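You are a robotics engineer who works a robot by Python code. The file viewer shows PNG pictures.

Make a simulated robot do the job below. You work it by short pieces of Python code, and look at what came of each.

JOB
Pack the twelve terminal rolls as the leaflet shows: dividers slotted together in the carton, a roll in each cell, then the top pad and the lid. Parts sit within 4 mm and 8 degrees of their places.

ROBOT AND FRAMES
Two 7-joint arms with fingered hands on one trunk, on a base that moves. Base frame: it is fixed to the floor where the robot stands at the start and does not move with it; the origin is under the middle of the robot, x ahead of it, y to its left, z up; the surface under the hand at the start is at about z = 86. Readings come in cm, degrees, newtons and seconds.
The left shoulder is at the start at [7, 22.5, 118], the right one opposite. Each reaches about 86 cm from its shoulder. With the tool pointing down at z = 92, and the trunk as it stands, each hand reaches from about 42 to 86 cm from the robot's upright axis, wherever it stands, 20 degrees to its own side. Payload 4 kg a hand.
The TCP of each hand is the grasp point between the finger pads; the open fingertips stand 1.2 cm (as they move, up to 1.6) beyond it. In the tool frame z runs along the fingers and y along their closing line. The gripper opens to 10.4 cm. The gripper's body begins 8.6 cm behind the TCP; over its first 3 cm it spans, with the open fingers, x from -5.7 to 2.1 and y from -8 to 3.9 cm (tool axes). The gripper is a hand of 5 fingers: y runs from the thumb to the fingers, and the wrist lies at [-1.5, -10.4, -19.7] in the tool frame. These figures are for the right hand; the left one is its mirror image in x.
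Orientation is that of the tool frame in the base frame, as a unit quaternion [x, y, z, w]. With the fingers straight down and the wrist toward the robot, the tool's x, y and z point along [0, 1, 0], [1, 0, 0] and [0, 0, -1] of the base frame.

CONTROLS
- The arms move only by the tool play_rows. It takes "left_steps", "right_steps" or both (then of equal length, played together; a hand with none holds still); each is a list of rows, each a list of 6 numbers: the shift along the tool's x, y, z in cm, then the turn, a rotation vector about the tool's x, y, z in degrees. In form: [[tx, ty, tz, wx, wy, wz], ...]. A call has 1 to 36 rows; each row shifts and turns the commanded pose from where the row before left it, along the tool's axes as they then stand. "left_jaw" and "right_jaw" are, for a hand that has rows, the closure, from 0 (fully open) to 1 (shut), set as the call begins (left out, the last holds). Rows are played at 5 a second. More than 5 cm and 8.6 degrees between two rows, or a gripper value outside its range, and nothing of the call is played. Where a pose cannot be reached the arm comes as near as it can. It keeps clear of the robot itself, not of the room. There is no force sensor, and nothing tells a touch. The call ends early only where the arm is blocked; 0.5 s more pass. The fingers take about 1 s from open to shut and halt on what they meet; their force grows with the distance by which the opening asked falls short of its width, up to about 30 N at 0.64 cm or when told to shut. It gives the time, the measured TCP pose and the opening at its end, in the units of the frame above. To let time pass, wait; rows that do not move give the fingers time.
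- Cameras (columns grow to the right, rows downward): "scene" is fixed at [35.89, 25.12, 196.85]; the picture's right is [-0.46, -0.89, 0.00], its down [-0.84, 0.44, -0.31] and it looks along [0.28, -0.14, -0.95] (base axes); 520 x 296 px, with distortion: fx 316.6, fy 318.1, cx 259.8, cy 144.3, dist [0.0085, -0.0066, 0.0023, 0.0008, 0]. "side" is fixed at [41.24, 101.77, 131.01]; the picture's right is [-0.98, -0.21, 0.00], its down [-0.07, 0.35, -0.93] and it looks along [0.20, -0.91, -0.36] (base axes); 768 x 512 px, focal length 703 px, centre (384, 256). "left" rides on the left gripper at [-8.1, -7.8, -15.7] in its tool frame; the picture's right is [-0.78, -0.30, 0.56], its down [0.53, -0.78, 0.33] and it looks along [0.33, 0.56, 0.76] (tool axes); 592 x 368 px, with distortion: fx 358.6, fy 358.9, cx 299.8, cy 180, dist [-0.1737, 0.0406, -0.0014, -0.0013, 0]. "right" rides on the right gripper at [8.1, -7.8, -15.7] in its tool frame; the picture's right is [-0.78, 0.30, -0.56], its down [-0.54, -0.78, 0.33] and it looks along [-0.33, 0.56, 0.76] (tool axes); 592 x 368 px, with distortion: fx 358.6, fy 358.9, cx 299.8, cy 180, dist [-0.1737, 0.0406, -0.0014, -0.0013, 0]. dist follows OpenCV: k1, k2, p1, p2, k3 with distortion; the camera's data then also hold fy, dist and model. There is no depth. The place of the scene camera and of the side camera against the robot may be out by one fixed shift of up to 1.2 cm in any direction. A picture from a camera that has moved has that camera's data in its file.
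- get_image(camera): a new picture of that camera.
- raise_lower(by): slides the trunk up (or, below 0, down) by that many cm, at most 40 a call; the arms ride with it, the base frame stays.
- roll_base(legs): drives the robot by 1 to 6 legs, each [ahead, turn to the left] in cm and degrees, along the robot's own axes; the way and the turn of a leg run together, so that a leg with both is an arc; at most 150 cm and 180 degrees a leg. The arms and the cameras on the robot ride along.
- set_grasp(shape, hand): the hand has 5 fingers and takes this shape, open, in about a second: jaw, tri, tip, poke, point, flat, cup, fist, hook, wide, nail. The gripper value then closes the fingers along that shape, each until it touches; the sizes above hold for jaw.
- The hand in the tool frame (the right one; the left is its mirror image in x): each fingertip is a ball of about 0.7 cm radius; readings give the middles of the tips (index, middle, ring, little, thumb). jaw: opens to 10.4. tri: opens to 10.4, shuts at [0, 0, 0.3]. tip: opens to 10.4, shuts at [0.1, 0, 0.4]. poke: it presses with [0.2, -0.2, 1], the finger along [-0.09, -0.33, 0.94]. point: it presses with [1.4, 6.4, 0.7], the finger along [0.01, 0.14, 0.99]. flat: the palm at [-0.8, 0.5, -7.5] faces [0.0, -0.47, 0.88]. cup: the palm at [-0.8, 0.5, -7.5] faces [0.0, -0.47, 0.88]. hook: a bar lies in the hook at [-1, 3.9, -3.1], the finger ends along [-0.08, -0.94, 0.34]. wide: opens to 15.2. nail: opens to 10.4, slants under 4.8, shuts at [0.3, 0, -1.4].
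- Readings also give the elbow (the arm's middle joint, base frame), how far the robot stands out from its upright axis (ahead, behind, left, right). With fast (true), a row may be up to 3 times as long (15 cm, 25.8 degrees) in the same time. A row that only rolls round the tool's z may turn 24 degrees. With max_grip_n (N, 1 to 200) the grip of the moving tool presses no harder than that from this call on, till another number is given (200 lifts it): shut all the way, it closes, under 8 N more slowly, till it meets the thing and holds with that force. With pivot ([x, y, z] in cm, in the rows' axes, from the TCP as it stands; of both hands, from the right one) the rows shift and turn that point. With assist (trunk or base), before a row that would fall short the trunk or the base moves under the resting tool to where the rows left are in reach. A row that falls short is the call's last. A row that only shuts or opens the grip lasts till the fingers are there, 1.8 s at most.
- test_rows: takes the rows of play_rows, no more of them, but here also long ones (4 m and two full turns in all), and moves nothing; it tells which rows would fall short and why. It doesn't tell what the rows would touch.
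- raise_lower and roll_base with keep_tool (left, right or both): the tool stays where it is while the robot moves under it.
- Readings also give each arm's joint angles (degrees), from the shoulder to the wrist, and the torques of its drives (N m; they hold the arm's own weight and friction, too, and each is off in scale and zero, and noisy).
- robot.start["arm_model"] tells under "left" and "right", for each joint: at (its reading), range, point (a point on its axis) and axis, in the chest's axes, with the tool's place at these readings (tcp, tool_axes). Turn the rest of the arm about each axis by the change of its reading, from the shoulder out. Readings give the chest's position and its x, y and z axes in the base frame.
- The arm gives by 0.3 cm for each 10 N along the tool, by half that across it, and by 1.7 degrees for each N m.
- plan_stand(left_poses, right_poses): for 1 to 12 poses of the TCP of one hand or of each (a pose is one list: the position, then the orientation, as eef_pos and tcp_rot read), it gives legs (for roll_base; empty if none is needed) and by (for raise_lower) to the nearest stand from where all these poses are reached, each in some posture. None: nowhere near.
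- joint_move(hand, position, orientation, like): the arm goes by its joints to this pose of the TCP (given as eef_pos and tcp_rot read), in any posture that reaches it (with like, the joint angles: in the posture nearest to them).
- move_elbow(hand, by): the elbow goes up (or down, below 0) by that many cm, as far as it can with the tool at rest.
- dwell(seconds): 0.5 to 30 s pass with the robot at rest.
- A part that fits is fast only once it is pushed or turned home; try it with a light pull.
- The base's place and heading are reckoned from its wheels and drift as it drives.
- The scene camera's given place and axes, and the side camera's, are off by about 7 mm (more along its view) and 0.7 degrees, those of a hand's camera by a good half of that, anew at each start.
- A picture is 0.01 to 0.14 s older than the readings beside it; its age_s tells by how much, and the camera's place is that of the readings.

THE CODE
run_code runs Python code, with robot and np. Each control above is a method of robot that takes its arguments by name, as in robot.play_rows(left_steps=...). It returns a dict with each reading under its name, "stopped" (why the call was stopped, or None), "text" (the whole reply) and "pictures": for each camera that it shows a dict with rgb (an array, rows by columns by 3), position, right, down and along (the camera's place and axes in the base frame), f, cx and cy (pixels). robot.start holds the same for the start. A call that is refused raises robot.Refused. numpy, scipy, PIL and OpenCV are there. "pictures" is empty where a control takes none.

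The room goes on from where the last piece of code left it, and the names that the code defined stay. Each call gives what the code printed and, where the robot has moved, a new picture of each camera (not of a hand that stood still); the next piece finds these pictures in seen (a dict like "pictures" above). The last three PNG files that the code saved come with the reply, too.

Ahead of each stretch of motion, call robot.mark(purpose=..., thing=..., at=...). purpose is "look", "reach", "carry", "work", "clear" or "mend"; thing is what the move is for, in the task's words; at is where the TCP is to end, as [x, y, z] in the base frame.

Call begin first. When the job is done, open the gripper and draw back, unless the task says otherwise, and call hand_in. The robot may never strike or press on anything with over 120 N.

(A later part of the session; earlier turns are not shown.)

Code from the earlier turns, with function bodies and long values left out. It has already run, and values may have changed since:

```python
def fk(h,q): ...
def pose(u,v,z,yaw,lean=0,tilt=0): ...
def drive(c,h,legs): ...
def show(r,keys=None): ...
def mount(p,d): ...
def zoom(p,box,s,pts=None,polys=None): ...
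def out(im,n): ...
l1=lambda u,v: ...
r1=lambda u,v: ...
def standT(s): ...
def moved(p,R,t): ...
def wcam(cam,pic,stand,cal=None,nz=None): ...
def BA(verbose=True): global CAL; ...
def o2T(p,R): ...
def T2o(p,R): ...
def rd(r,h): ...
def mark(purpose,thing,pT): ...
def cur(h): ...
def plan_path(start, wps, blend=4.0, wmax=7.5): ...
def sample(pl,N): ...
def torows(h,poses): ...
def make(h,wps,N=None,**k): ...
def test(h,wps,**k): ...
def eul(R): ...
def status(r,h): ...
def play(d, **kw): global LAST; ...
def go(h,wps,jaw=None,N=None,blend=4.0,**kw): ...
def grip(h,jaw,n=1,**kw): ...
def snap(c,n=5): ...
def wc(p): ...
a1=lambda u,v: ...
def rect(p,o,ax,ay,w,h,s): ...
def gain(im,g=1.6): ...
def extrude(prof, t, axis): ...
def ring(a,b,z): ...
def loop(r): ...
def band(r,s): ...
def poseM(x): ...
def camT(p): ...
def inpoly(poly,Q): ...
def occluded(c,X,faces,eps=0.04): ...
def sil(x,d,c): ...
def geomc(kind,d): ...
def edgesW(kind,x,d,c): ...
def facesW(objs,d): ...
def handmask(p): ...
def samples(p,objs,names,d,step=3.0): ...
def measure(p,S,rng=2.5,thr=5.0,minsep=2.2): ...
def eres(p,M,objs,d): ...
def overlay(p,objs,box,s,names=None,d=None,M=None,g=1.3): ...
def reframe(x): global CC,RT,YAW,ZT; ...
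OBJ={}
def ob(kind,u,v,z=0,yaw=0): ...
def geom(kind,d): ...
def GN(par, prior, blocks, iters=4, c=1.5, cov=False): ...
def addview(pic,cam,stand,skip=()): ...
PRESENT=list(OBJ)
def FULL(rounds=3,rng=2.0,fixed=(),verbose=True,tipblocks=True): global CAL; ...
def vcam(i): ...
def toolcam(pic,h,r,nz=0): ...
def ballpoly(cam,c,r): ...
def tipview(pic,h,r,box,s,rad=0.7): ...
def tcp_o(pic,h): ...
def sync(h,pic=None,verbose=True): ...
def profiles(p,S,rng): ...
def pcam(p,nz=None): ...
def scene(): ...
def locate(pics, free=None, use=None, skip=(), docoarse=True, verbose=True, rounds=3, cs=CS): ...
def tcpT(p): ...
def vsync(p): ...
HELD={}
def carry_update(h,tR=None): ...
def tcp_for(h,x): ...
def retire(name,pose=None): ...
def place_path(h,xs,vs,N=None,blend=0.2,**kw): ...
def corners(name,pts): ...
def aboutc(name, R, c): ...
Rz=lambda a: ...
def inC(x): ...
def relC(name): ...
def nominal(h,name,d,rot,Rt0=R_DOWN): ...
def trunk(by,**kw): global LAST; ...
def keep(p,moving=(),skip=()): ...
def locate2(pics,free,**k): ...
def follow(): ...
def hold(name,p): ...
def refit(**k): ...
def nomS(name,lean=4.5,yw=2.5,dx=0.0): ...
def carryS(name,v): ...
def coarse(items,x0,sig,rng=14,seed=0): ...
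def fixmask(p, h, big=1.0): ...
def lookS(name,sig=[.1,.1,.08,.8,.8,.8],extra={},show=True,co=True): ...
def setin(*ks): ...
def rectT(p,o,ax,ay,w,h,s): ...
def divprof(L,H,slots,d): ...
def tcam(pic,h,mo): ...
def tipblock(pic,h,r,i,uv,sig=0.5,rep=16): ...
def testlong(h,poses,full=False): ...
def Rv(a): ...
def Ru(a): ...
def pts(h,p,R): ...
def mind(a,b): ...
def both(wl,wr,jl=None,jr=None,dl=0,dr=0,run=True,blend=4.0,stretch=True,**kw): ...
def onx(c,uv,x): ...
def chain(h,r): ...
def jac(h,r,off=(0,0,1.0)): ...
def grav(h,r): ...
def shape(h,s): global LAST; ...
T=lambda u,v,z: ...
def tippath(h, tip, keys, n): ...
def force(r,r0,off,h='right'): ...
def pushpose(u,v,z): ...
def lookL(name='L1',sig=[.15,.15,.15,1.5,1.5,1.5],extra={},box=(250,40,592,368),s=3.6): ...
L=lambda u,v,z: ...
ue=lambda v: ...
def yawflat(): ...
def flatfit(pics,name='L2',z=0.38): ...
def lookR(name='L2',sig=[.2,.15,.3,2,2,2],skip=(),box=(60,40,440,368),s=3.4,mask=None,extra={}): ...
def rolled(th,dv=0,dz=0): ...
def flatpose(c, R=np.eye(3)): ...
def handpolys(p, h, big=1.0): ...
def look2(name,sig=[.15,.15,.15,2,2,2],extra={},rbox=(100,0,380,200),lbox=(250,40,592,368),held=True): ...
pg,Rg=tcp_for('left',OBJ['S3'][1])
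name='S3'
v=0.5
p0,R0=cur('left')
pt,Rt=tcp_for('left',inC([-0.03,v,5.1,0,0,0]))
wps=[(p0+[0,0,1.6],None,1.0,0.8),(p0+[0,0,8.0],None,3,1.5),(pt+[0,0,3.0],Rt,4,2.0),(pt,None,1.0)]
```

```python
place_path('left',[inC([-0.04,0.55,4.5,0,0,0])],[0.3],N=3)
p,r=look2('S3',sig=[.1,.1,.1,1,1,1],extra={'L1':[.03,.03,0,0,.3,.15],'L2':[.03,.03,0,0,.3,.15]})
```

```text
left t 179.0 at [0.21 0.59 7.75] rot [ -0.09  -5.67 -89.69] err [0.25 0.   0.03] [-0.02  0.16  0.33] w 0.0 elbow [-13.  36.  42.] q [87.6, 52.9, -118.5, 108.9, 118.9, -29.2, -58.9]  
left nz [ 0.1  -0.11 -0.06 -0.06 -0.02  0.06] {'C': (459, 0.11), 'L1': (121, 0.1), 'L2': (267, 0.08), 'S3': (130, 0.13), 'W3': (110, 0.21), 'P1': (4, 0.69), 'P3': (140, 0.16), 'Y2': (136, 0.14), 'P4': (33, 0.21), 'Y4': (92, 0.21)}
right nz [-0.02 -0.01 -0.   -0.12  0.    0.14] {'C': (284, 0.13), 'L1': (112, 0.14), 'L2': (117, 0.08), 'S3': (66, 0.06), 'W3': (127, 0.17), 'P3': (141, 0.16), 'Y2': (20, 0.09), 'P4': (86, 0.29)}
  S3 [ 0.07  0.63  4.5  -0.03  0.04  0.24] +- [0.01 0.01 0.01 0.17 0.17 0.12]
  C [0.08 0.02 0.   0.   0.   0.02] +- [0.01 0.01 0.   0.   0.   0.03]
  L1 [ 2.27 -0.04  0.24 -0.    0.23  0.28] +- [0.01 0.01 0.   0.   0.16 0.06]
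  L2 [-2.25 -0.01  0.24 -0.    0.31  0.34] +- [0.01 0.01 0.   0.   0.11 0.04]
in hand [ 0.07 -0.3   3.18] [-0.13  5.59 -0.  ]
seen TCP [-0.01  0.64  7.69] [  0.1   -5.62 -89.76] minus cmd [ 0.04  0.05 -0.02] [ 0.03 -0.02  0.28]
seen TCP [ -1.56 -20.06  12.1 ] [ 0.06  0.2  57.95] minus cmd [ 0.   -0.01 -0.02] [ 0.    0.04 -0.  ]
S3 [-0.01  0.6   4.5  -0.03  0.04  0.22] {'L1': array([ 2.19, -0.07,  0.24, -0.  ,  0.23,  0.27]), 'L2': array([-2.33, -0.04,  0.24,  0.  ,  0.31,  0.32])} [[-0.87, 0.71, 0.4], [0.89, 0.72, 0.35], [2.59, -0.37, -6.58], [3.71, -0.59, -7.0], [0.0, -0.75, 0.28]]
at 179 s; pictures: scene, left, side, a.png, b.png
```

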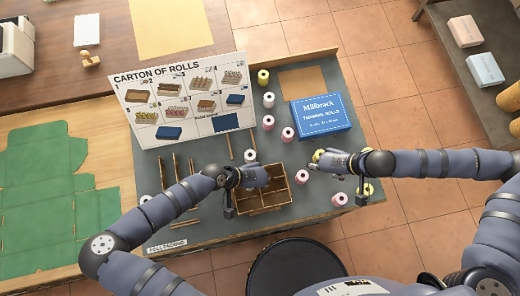

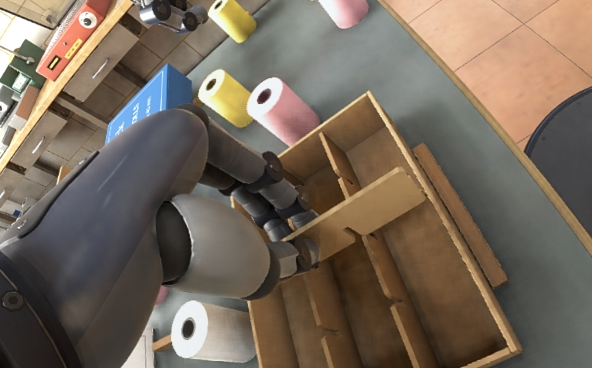

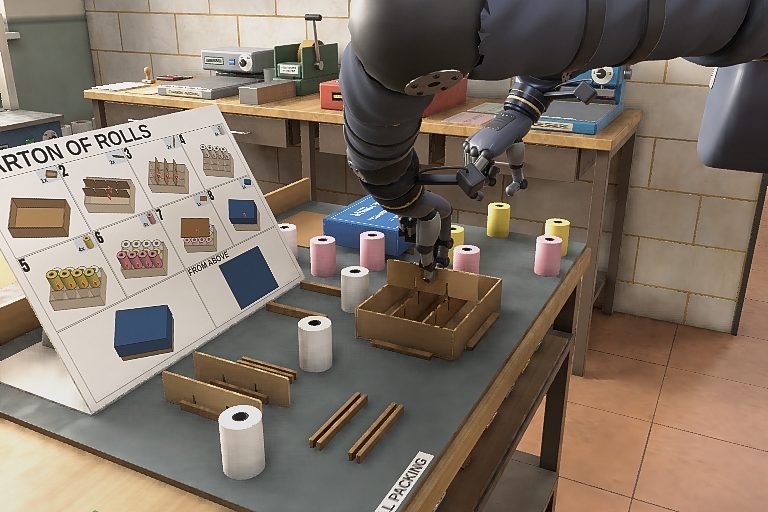

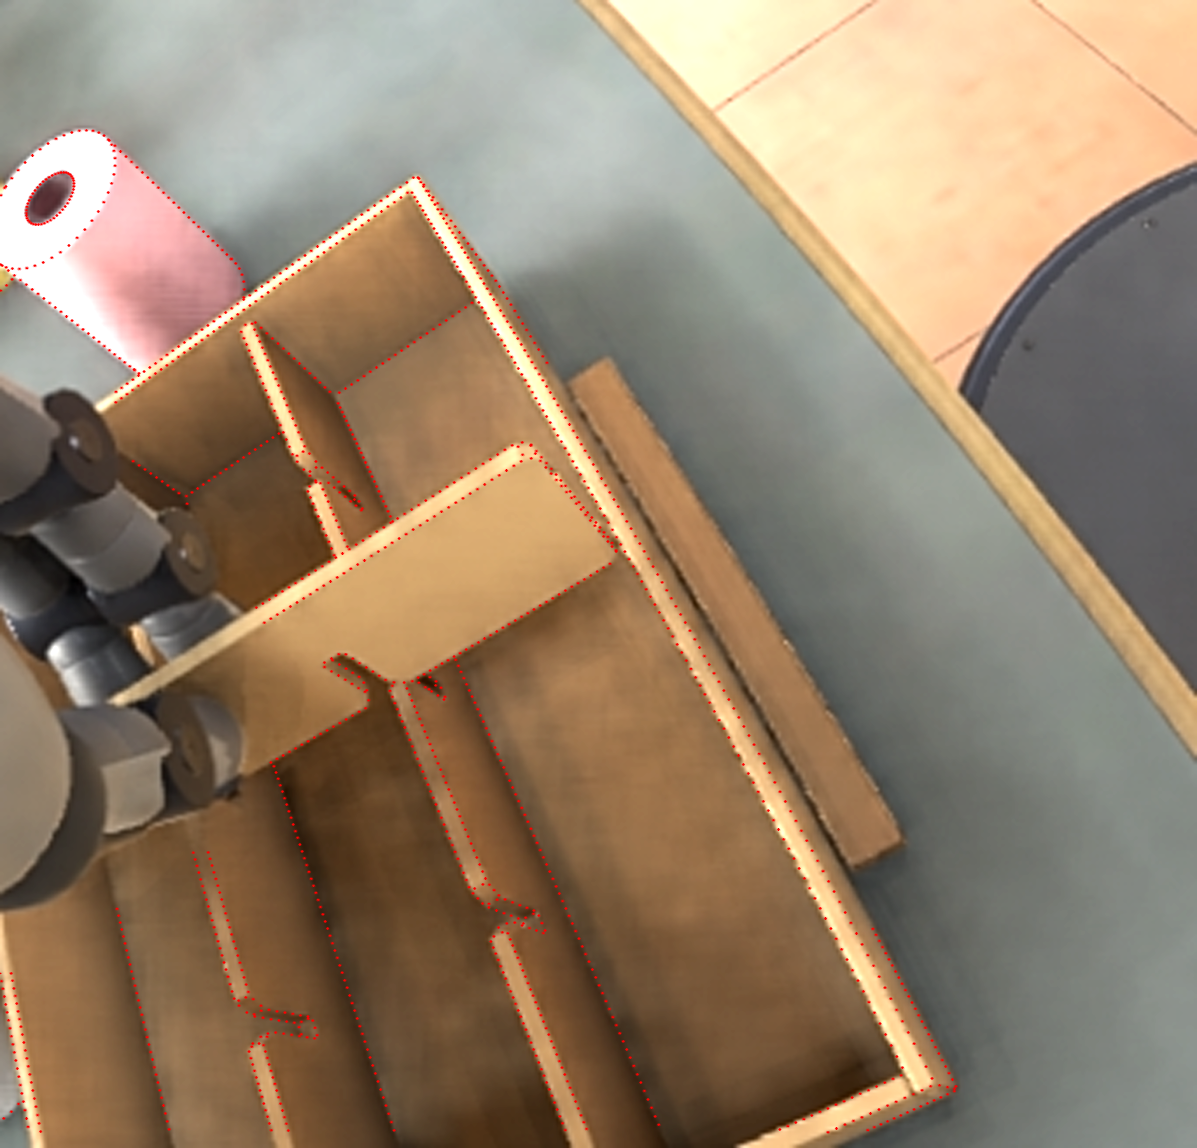

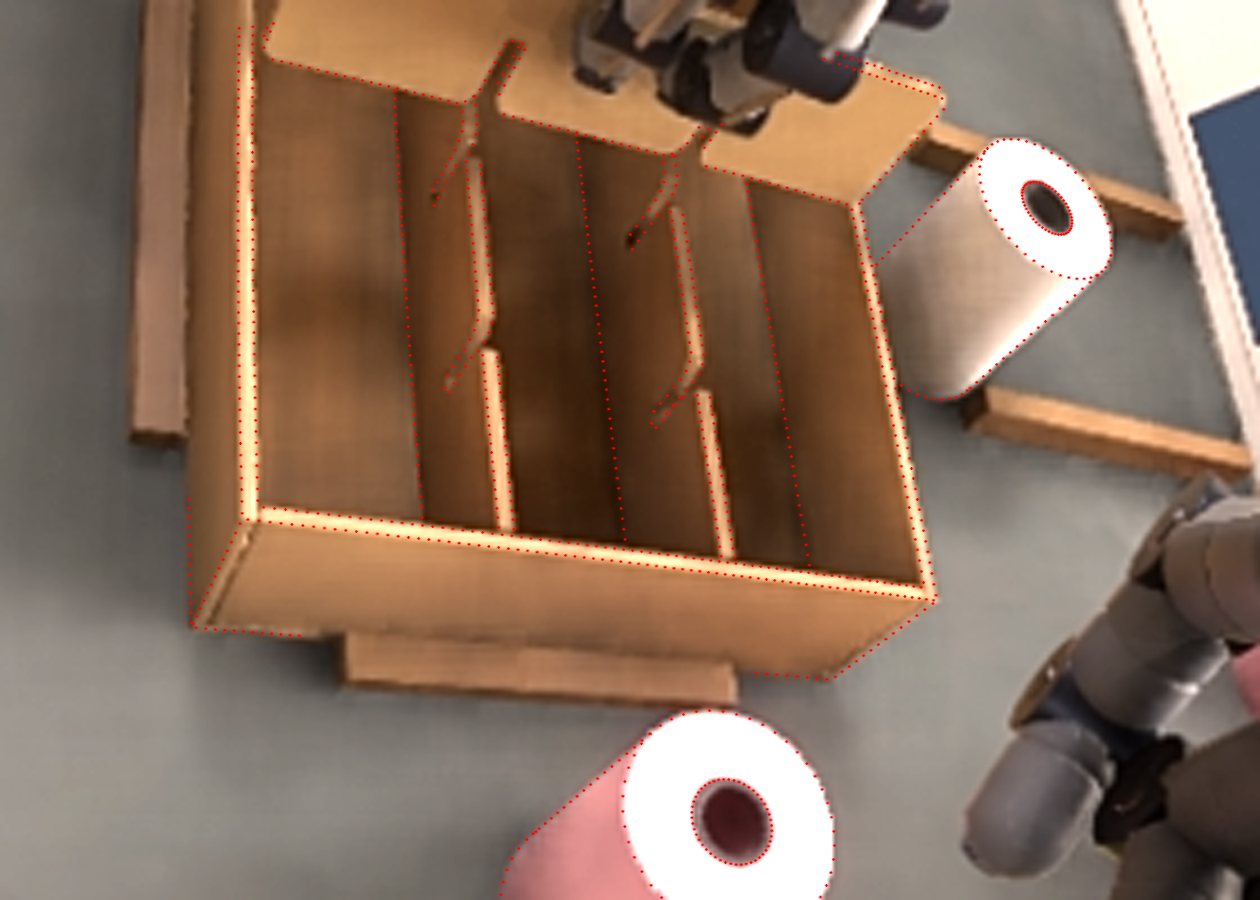

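```python
setin('L1','L2')
place_path('left',[inC([-0.035,0.58,3.3,0,0,0.15])],[0.25])
LX={'L1':[.08,.05,0.02,0.1,1.5,.4],'L2':[.08,.05,0.02,0.1,1.5,.4]}
p,r=look2('S3',sig=[.1,.1,.1,1,1,1],extra=LX)
```

```text
left t 180.3 at [0.03 0.55 6.53] rot [ -0.09  -5.67 -89.69] err [ 0.06 -0.07  0.03] [-0.08  0.23  0.12] w 0.0 elbow [-13.  35.  40.] q [85.7, 52.4, -118.3, 107.9, 118.6, -28.4, -59.9]  
left nz [ 0.17 -0.09 -0.03  0.01  0.01  0.02] {'C': (461, 0.1), 'L1': (114, 0.13), 'L2': (278, 0.07), 'S3': (125, 0.13), 'W3': (116, 0.19), 'P3': (136, 0.17), 'Y2': (134, 0.14), 'P4': (25, 0.17), 'Y4': (59, 0.24)}
right nz [-0.01 -0.01  0.01 -0.12 -0.    0.14] {'C': (269, 0.13), 'L1': (106, 0.12), 'L2': (107, 0.09), 'S3': (68, 0.11), 'W3': (130, 0.16), 'P3': (141, 0.18), 'Y2': (20, 0.07), 'P4': (86, 0.32)}
  S3 [-0.02  0.59  3.32 -0.1   0.23  0.11] +- [0.01 0.01 0.02 0.17 0.18 0.13]
  C [-0.02  0.03  0.    0.    0.    0.02] +- [0.01 0.01 0.   0.   0.   0.03]
  L1 [ 2.16 -0.03  0.25  0.01  1.12  0.27] +- [0.01 0.01 0.02 0.09 0.2  0.09]
  L2 [-2.35 -0.01  0.24  0.03  0.26  0.34] +- [0.01 0.02 0.02 0.09 0.11 0.05]
in hand [ 0.07 -0.3   3.18] [-0.34  5.53 -0.08]
seen TCP [-0.09  0.6   6.52] [  0.11  -5.63 -89.8 ] minus cmd [-0.06 -0.01  0.02] [-0.04  0.03  0.03]
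seen TCP [ -1.57 -20.05  12.11] [ 0.06  0.2  57.95] minus cmd [-0.01  0.    0.01] [-0.  0. -0.]
S3 [ 0.    0.57  3.32 -0.1   0.23  0.09] {'L1': array([ 2.18, -0.06,  0.25,  0.01,  1.12,  0.25]), 'L2': array([-2.33, -0.04,  0.24,  0.03,  0.26,  0.32])} [[-0.87, 0.71, 0.4], [0.89, 0.72, 0.35], [2.59, -0.37, -6.58], [3.71, -0.59, -7.0], [0.0, -0.75, 0.28]]
at 180 s; pictures: scene, left, side, a.png, b.png
```

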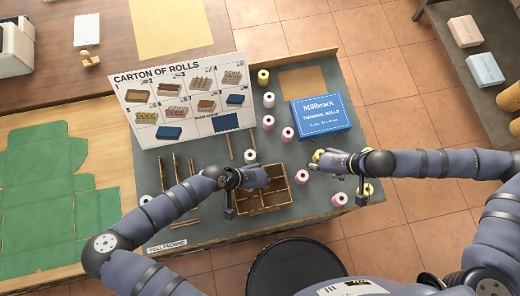

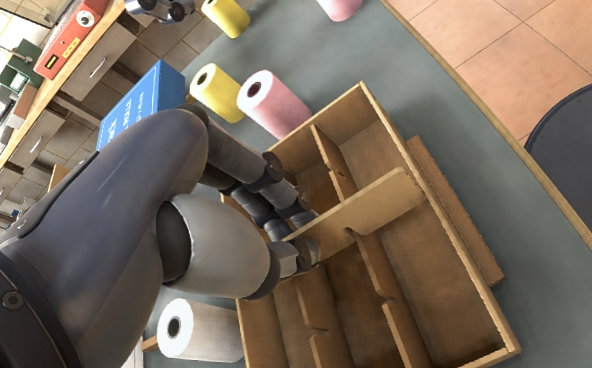

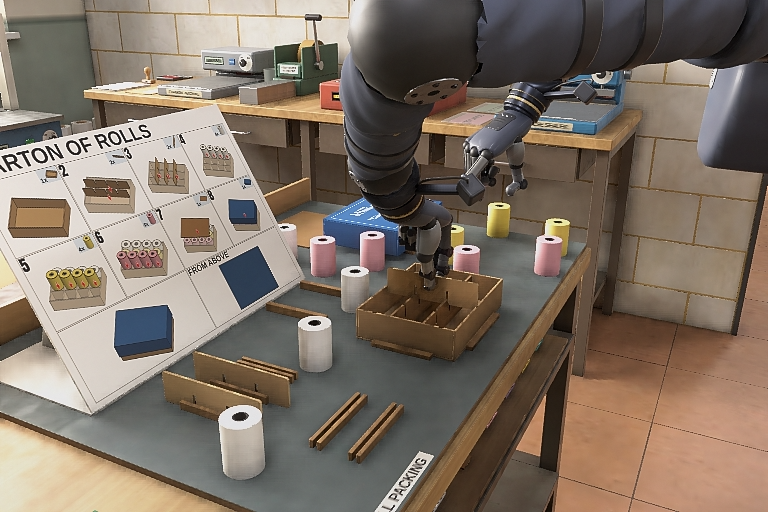

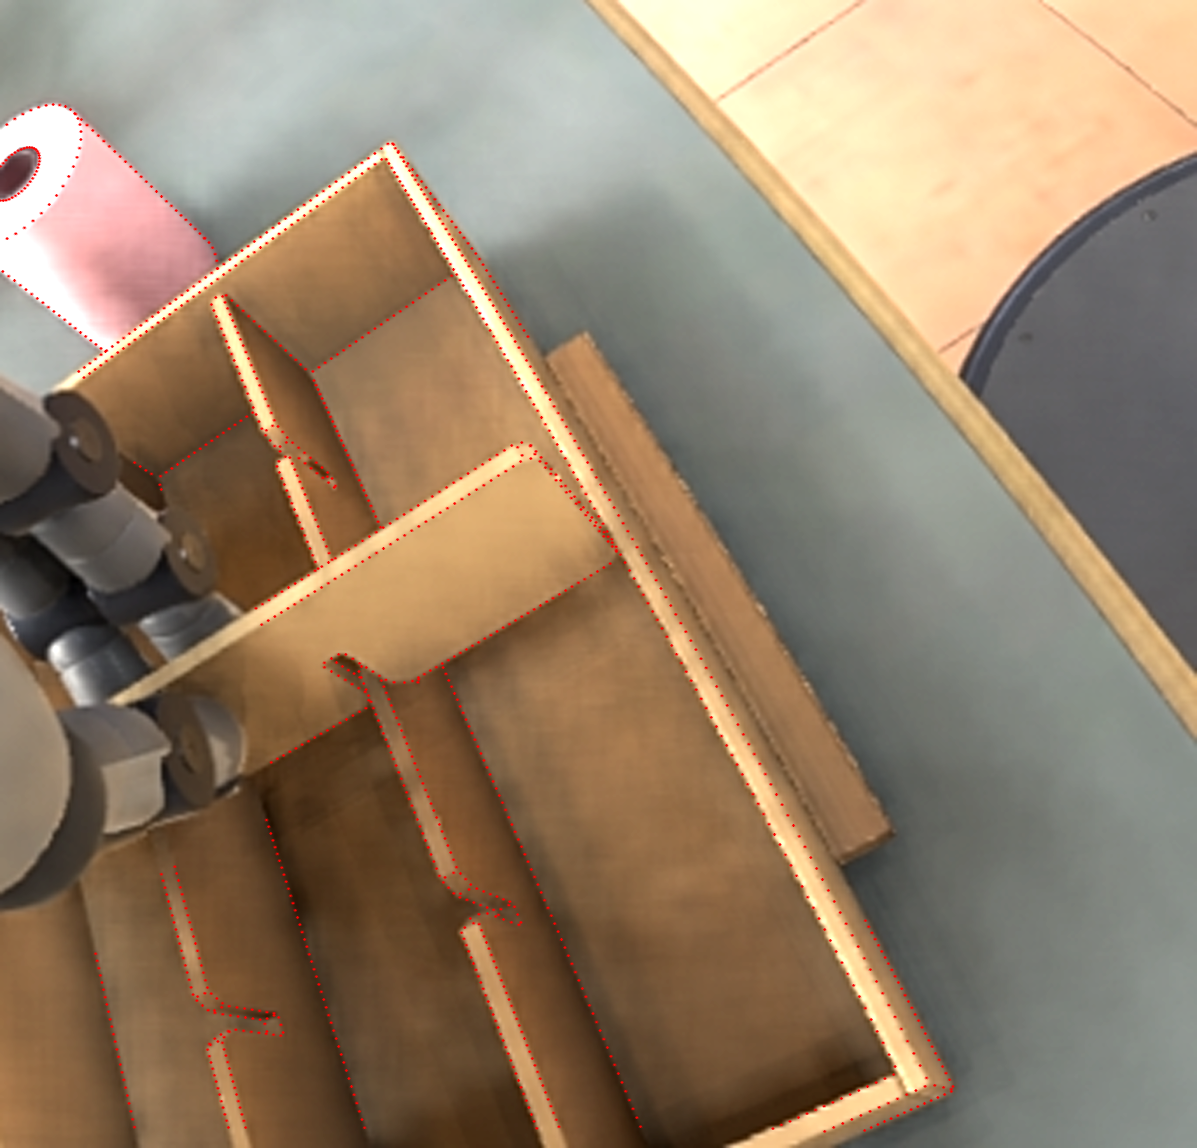

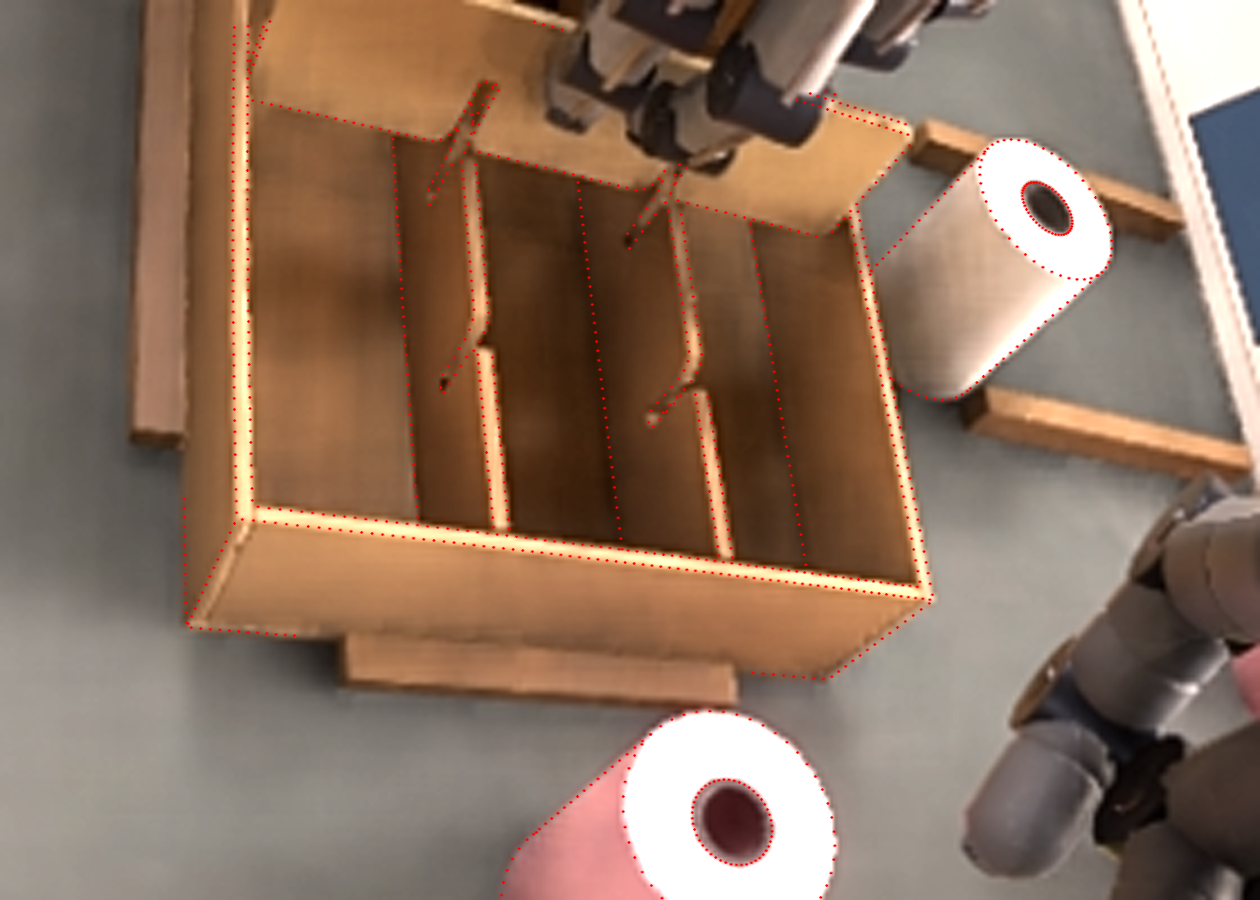

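```python
setin('L1','L2')
place_path('left',[inC([-0.01,0.14,2.35,0,0,0.15])],[0.3])
p,r=look2('S3',sig=[.1,.1,.1,1,1,1],extra=LX)
```

```text
left t 181.5 at [-0.08  0.08  5.59] rot [ -0.09  -5.67 -89.69] err [ 0.03 -0.09  0.04] [-0.14  0.42  0.03] w 0.0 elbow [-12.  35.  40.] q [84.3, 51.2, -118.2, 106.8, 118.2, -27.4, -60.0]  
left nz [ 0.01 -0.11 -0.1  -0.12 -0.01  0.09] {'C': (438, 0.11), 'L1': (98, 0.14), 'L2': (299, 0.08), 'S3': (118, 0.15), 'W3': (91, 0.27), 'P3': (135, 0.18), 'Y2': (135, 0.2), 'P4': (20, 0.19), 'Y4': (53, 0.27)}
right nz [-0.   -0.02 -0.   -0.12 -0.01  0.15] {'C': (265, 0.11), 'L1': (94, 0.11), 'L2': (102, 0.08), 'S3': (72, 0.12), 'W3': (128, 0.17), 'P3': (141, 0.17), 'Y2': (20, 0.06), 'P4': (86, 0.33)}
  S3 [ 0.04  0.08  2.35 -1.2   0.33 -0.22] +- [0.02 0.01 0.02 0.16 0.2  0.14]
  C [ 0.03  0.03  0.    0.    0.   -0.06] +- [0.01 0.01 0.   0.   0.   0.03]
  L1 [ 2.21 -0.03  0.25  0.02  1.52  0.19] +- [0.02 0.02 0.02 0.1  0.21 0.1 ]
  L2 [-2.3   0.    0.24  0.04  0.27  0.28] +- [0.01 0.02 0.02 0.09 0.11 0.05]
in hand [ 0.09 -0.25  3.2 ] [-0.42  4.42 -0.39]
seen TCP [-0.06  0.14  5.56] [  0.07  -5.62 -89.81] minus cmd [ 0.06 -0.03  0.01] [-0.09  0.26 -0.08]
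seen TCP [ -1.56 -20.05  12.1 ] [ 0.08  0.2  57.95] minus cmd [ 0.01  0.   -0.  ] [ 0.01  0.01 -0.01]
S3 [ 0.01  0.05  2.35 -1.2   0.33 -0.16] {'L1': array([ 2.19, -0.05,  0.25,  0.02,  1.52,  0.25]), 'L2': array([-2.33, -0.02,  0.24,  0.04,  0.27,  0.34])} [[-0.87, 0.71, 0.4], [0.89, 0.72, 0.35], [2.59, -0.37, -6.58], [3.71, -0.59, -7.0], [0.02, -0.73, 0.4]]
at 182 s; pictures: scene, left, side, a.png, b.png
```

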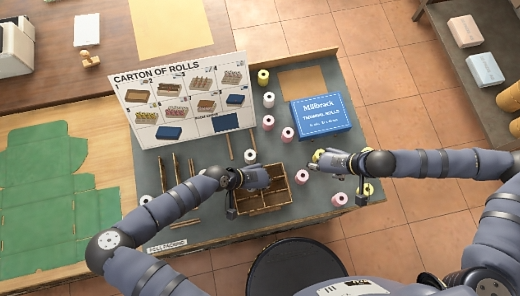

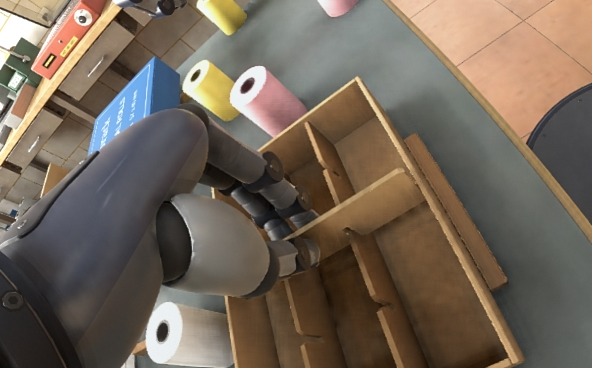

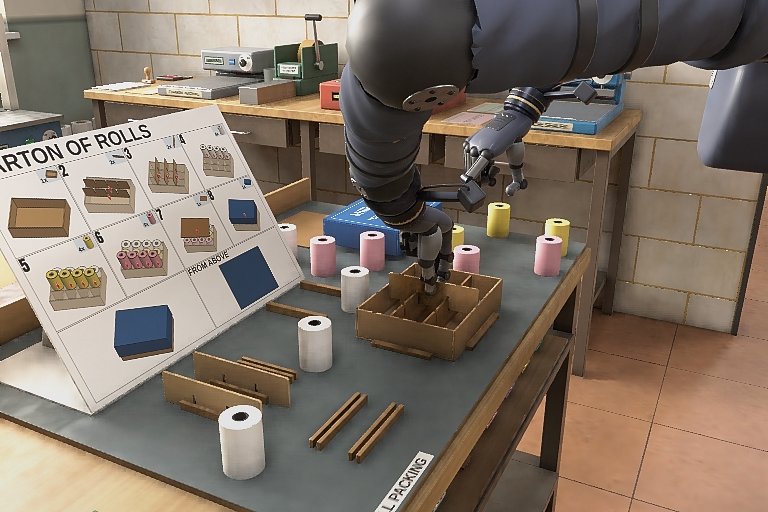

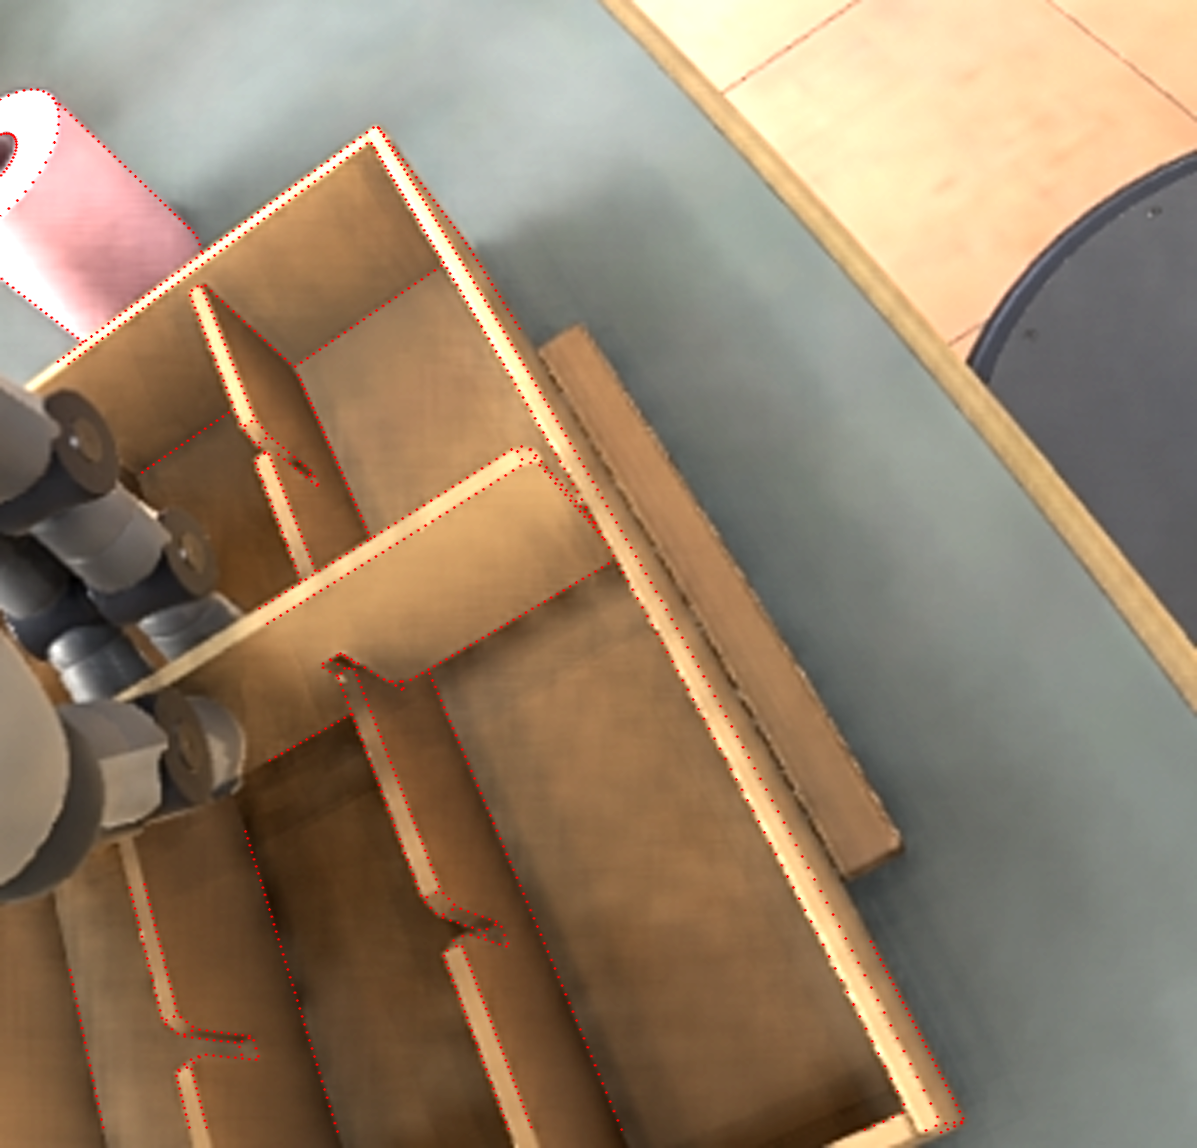

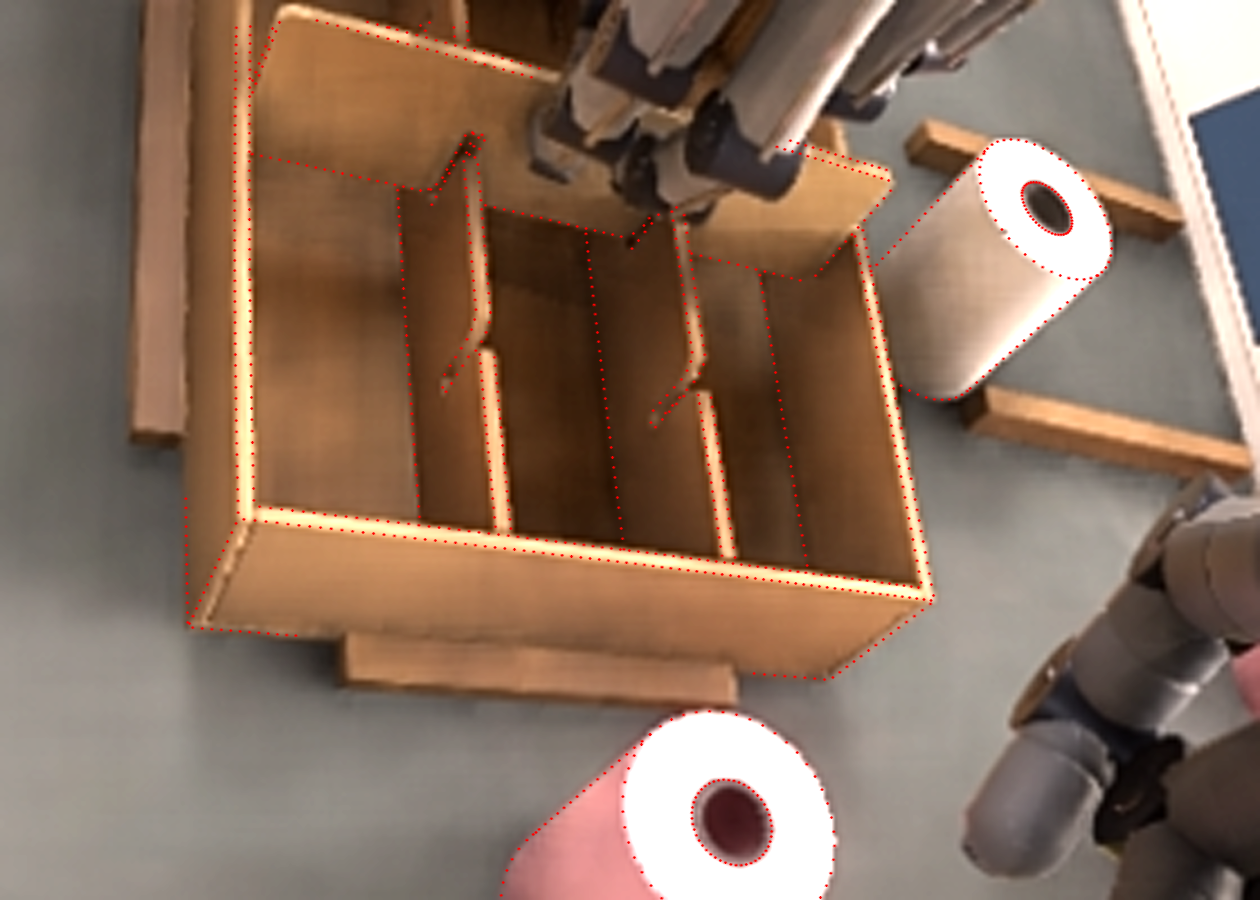

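```python
setin('L1','L2')
place_path('left',[inC([0.0,-0.02,1.85,0,0,0.1]),inC([0.0,-0.02,1.3,0,0,0.1])],[0.25,0.3])
p,r=look2('S3',sig=[.1,.1,.15,1,1,1],extra=LX)
```

```text
left t 182.7 at [-0.02  0.13  4.52] rot [  0.22  -4.48 -89.82] err [0.06 0.13 0.01] [-0.06  0.18 -0.25] w 0.0 elbow [-12.  34.  40.] q [84.3, 49.7, -119.7, 106.5, 115.7, -26.0, -57.7]  
left nz [ 0.1   0.07 -0.06 -0.12 -0.05  0.11] {'C': (441, 0.1), 'L1': (94, 0.12), 'L2': (331, 0.09), 'S3': (96, 0.13), 'W3': (52, 0.22), 'P3': (136, 0.2), 'Y2': (134, 0.16), 'P4': (7, 0.13), 'Y4': (37, 0.22)}
right nz [-0.02 -0.01  0.   -0.12  0.01  0.14] {'C': (259, 0.13), 'L1': (82, 0.14), 'L2': (114, 0.09), 'S3': (90, 0.12), 'W3': (129, 0.16), 'P3': (141, 0.19), 'Y2': (20, 0.1), 'P4': (85, 0.28)}
  S3 [-0.1  -0.05  1.29 -0.63  0.19 -0.42] +- [0.02 0.01 0.02 0.17 0.18 0.14]
  C [-0.03  0.03  0.    0.    0.    0.01] +- [0.01 0.01 0.   0.   0.   0.04]
  L1 [ 2.15 -0.02  0.26  0.01  0.22  0.26] +- [0.02 0.02 0.02 0.1  0.21 0.1 ]
  L2 [-2.35  0.    0.24  0.04  0.26  0.34] +- [0.01 0.02 0.02 0.09 0.11 0.05]
in hand [ 0.07 -0.19  3.23] [-0.53  3.66 -0.59]
seen TCP [-0.19  0.    4.52] [  0.31  -4.3  -89.83] minus cmd [-0.11 -0.    0.01] [ 0.12  0.1  -0.25]
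seen TCP [ -1.57 -20.07  12.1 ] [ 0.05  0.18 57.95] minus cmd [-0.01 -0.01 -0.  ] [-0.   -0.03  0.  ]
S3 [-0.07 -0.08  1.29 -0.63  0.19 -0.43] {'L1': array([ 2.18, -0.05,  0.26,  0.01,  0.22,  0.25]), 'L2': array([-2.32, -0.02,  0.24,  0.04,  0.26,  0.32])} [[-0.87, 0.71, 0.4], [0.89, 0.72, 0.35], [2.59, -0.37, -6.58], [3.71, -0.59, -7.0], [0.02, -0.73, 0.4]]
at 183 s; pictures: scene, left, side, a.png, b.png
```

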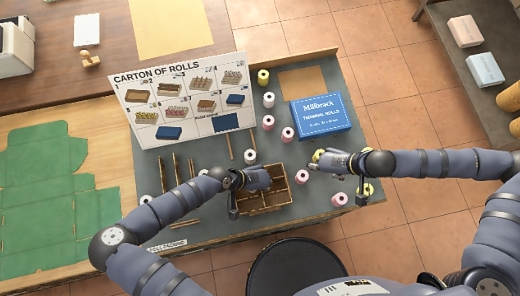

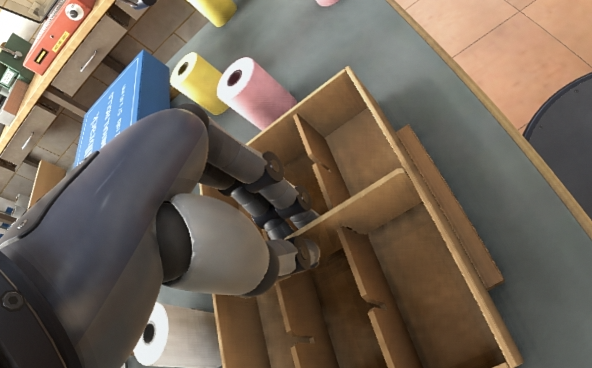

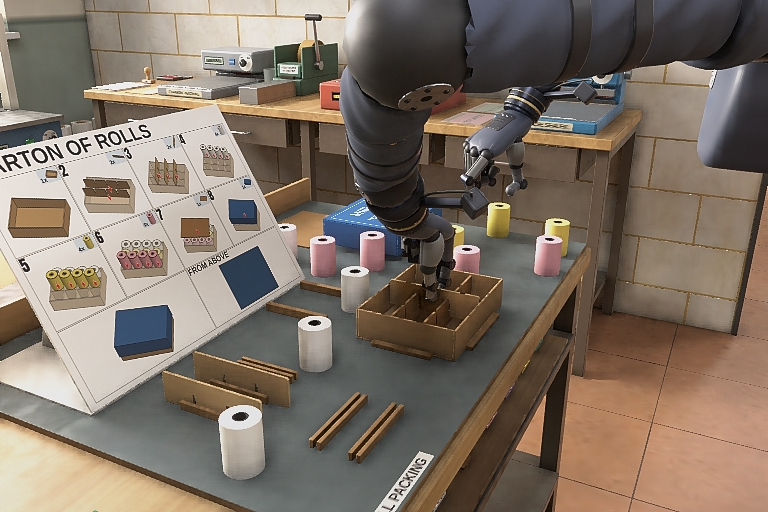

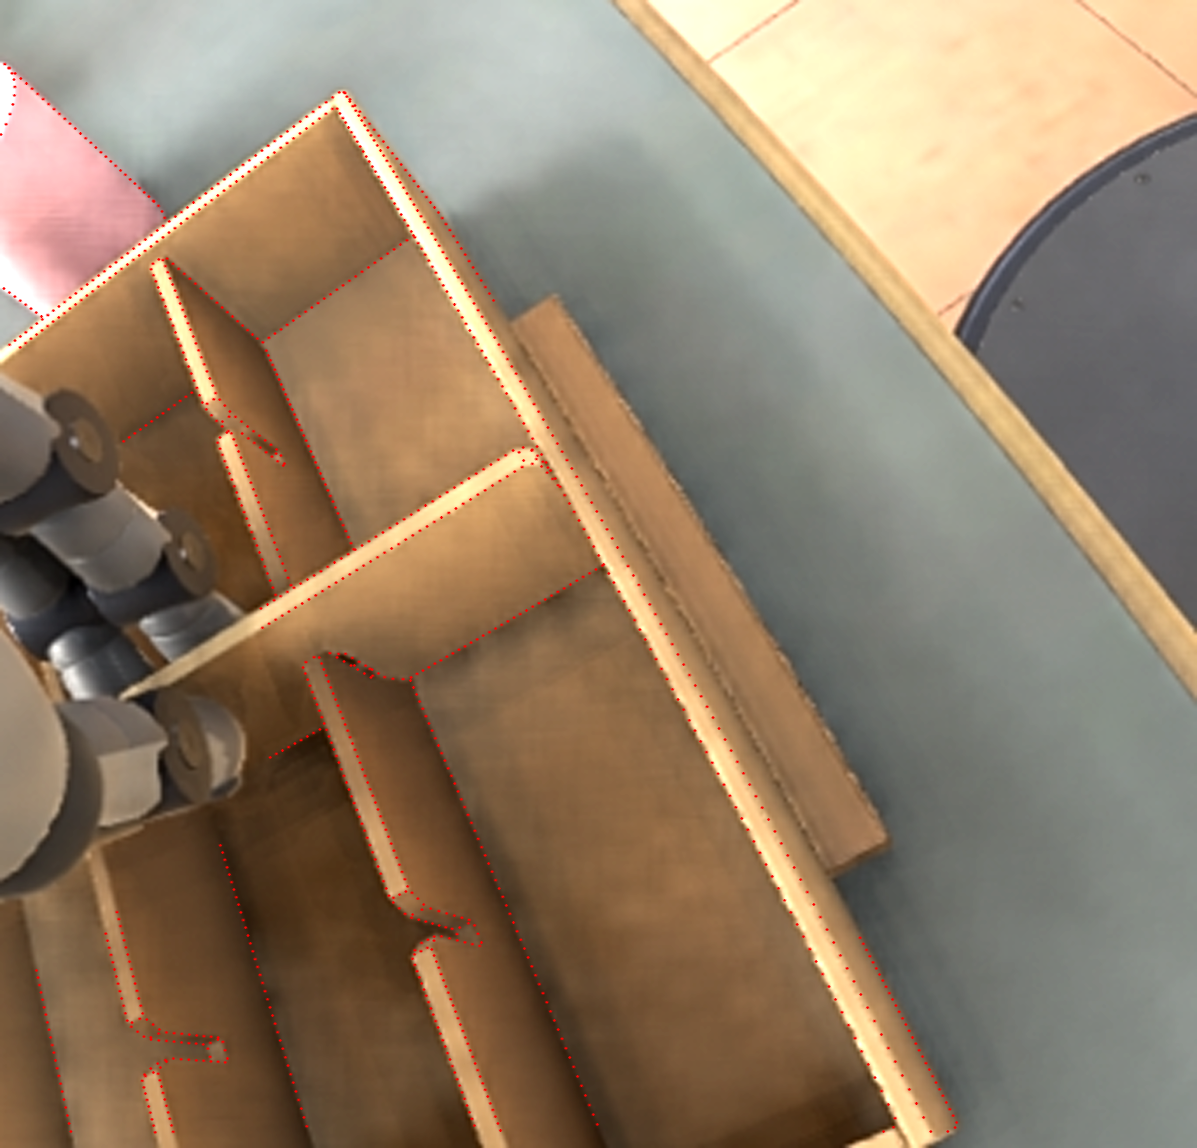

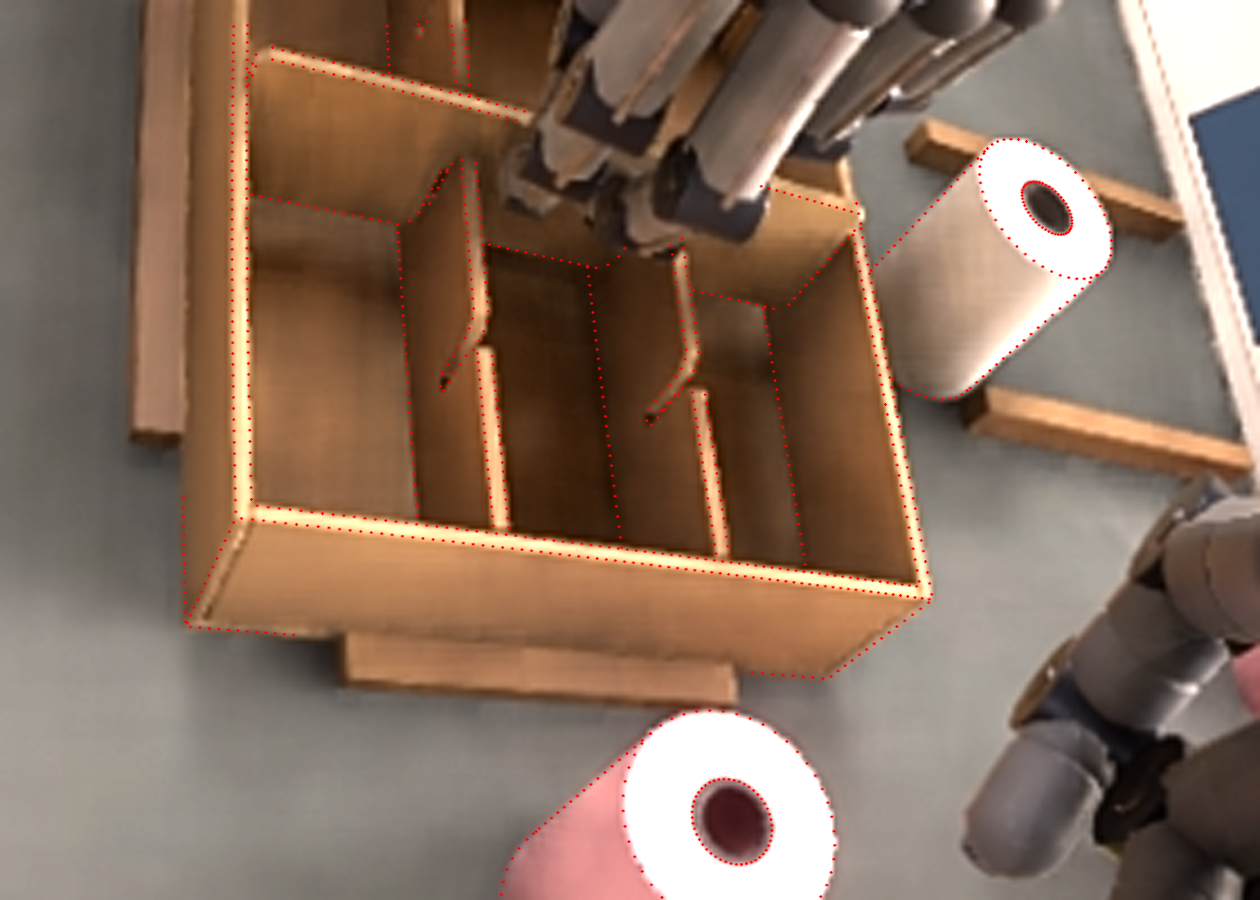

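```python
setin('L1','L2')
place_path('left',[inC([-0.02,-0.04,0.2,0,0,-0.1])],[0.35])
p,r=look2('S3',sig=[.1,.1,.15,1,1,1],extra=LX)
```

```text
left t 184.1 at [-0.05 -0.09  3.33] rot [  1.14  -3.67 -89.27] err [ 0.1  -0.1  -0.11] [ 0.   -0.63  0.29] w 0.0 elbow [-11.  34.  40.] q [85.7, 48.1, -123.1, 106.3, 114.8, -22.9, -56.4]  
left nz [ 0.01 -0.12 -0.07 -0.1   0.    0.01] {'C': (454, 0.13), 'L1': (80, 0.13), 'L2': (345, 0.08), 'S3': (88, 0.11), 'W3': (31, 0.24), 'P3': (141, 0.18), 'Y2': (137, 0.17), 'Y4': (23, 0.15)}
right nz [-0.02 -0.02  0.01 -0.13 -0.    0.14] {'C': (266, 0.12), 'L1': (73, 0.12), 'L2': (113, 0.11), 'S3': (75, 0.06), 'W3': (130, 0.17), 'P3': (141, 0.2), 'Y2': (20, 0.09), 'P4': (85, 0.3)}
  S3 [ 0.01 -0.04  0.27  0.54  0.07 -0.01] +- [0.02 0.02 0.02 0.22 0.21 0.17]
  C [0.02 0.   0.   0.   0.   0.  ] +- [0.01 0.01 0.   0.   0.   0.04]
  L1 [ 2.27 -0.05  0.27  0.04  0.17  0.09] +- [0.02 0.02 0.02 0.1  0.23 0.11]
  L2 [-2.27 -0.05  0.25  0.05  0.21  0.25] +- [0.01 0.02 0.02 0.09 0.11 0.05]
in hand [ 0.07 -0.22  3.19] [-1.18  4.02 -0.69]
seen TCP [-0.13 -0.07  3.47] [  1.09  -3.48 -89.36] minus cmd [ 0.02 -0.07  0.03] [ 0.19 -0.58  0.19]
seen TCP [ -1.57 -20.06  12.12] [ 0.04  0.18 57.95] minus cmd [-0.    0.01  0.02] [-0.   -0.02 -0.  ]
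S3 [-0.02 -0.05  0.27  0.54  0.07 -0.01] {'L1': array([ 2.24, -0.06,  0.27,  0.04,  0.17,  0.09]), 'L2': array([-2.29, -0.06,  0.25,  0.05,  0.21,  0.25])} [[-0.87, 0.71, 0.4], [0.89, 0.72, 0.35], [2.59, -0.37, -6.58], [3.71, -0.59, -7.0], [0.02, -0.73, 0.4]]
at 184 s; pictures: scene, left, side, a.png, b.png
```

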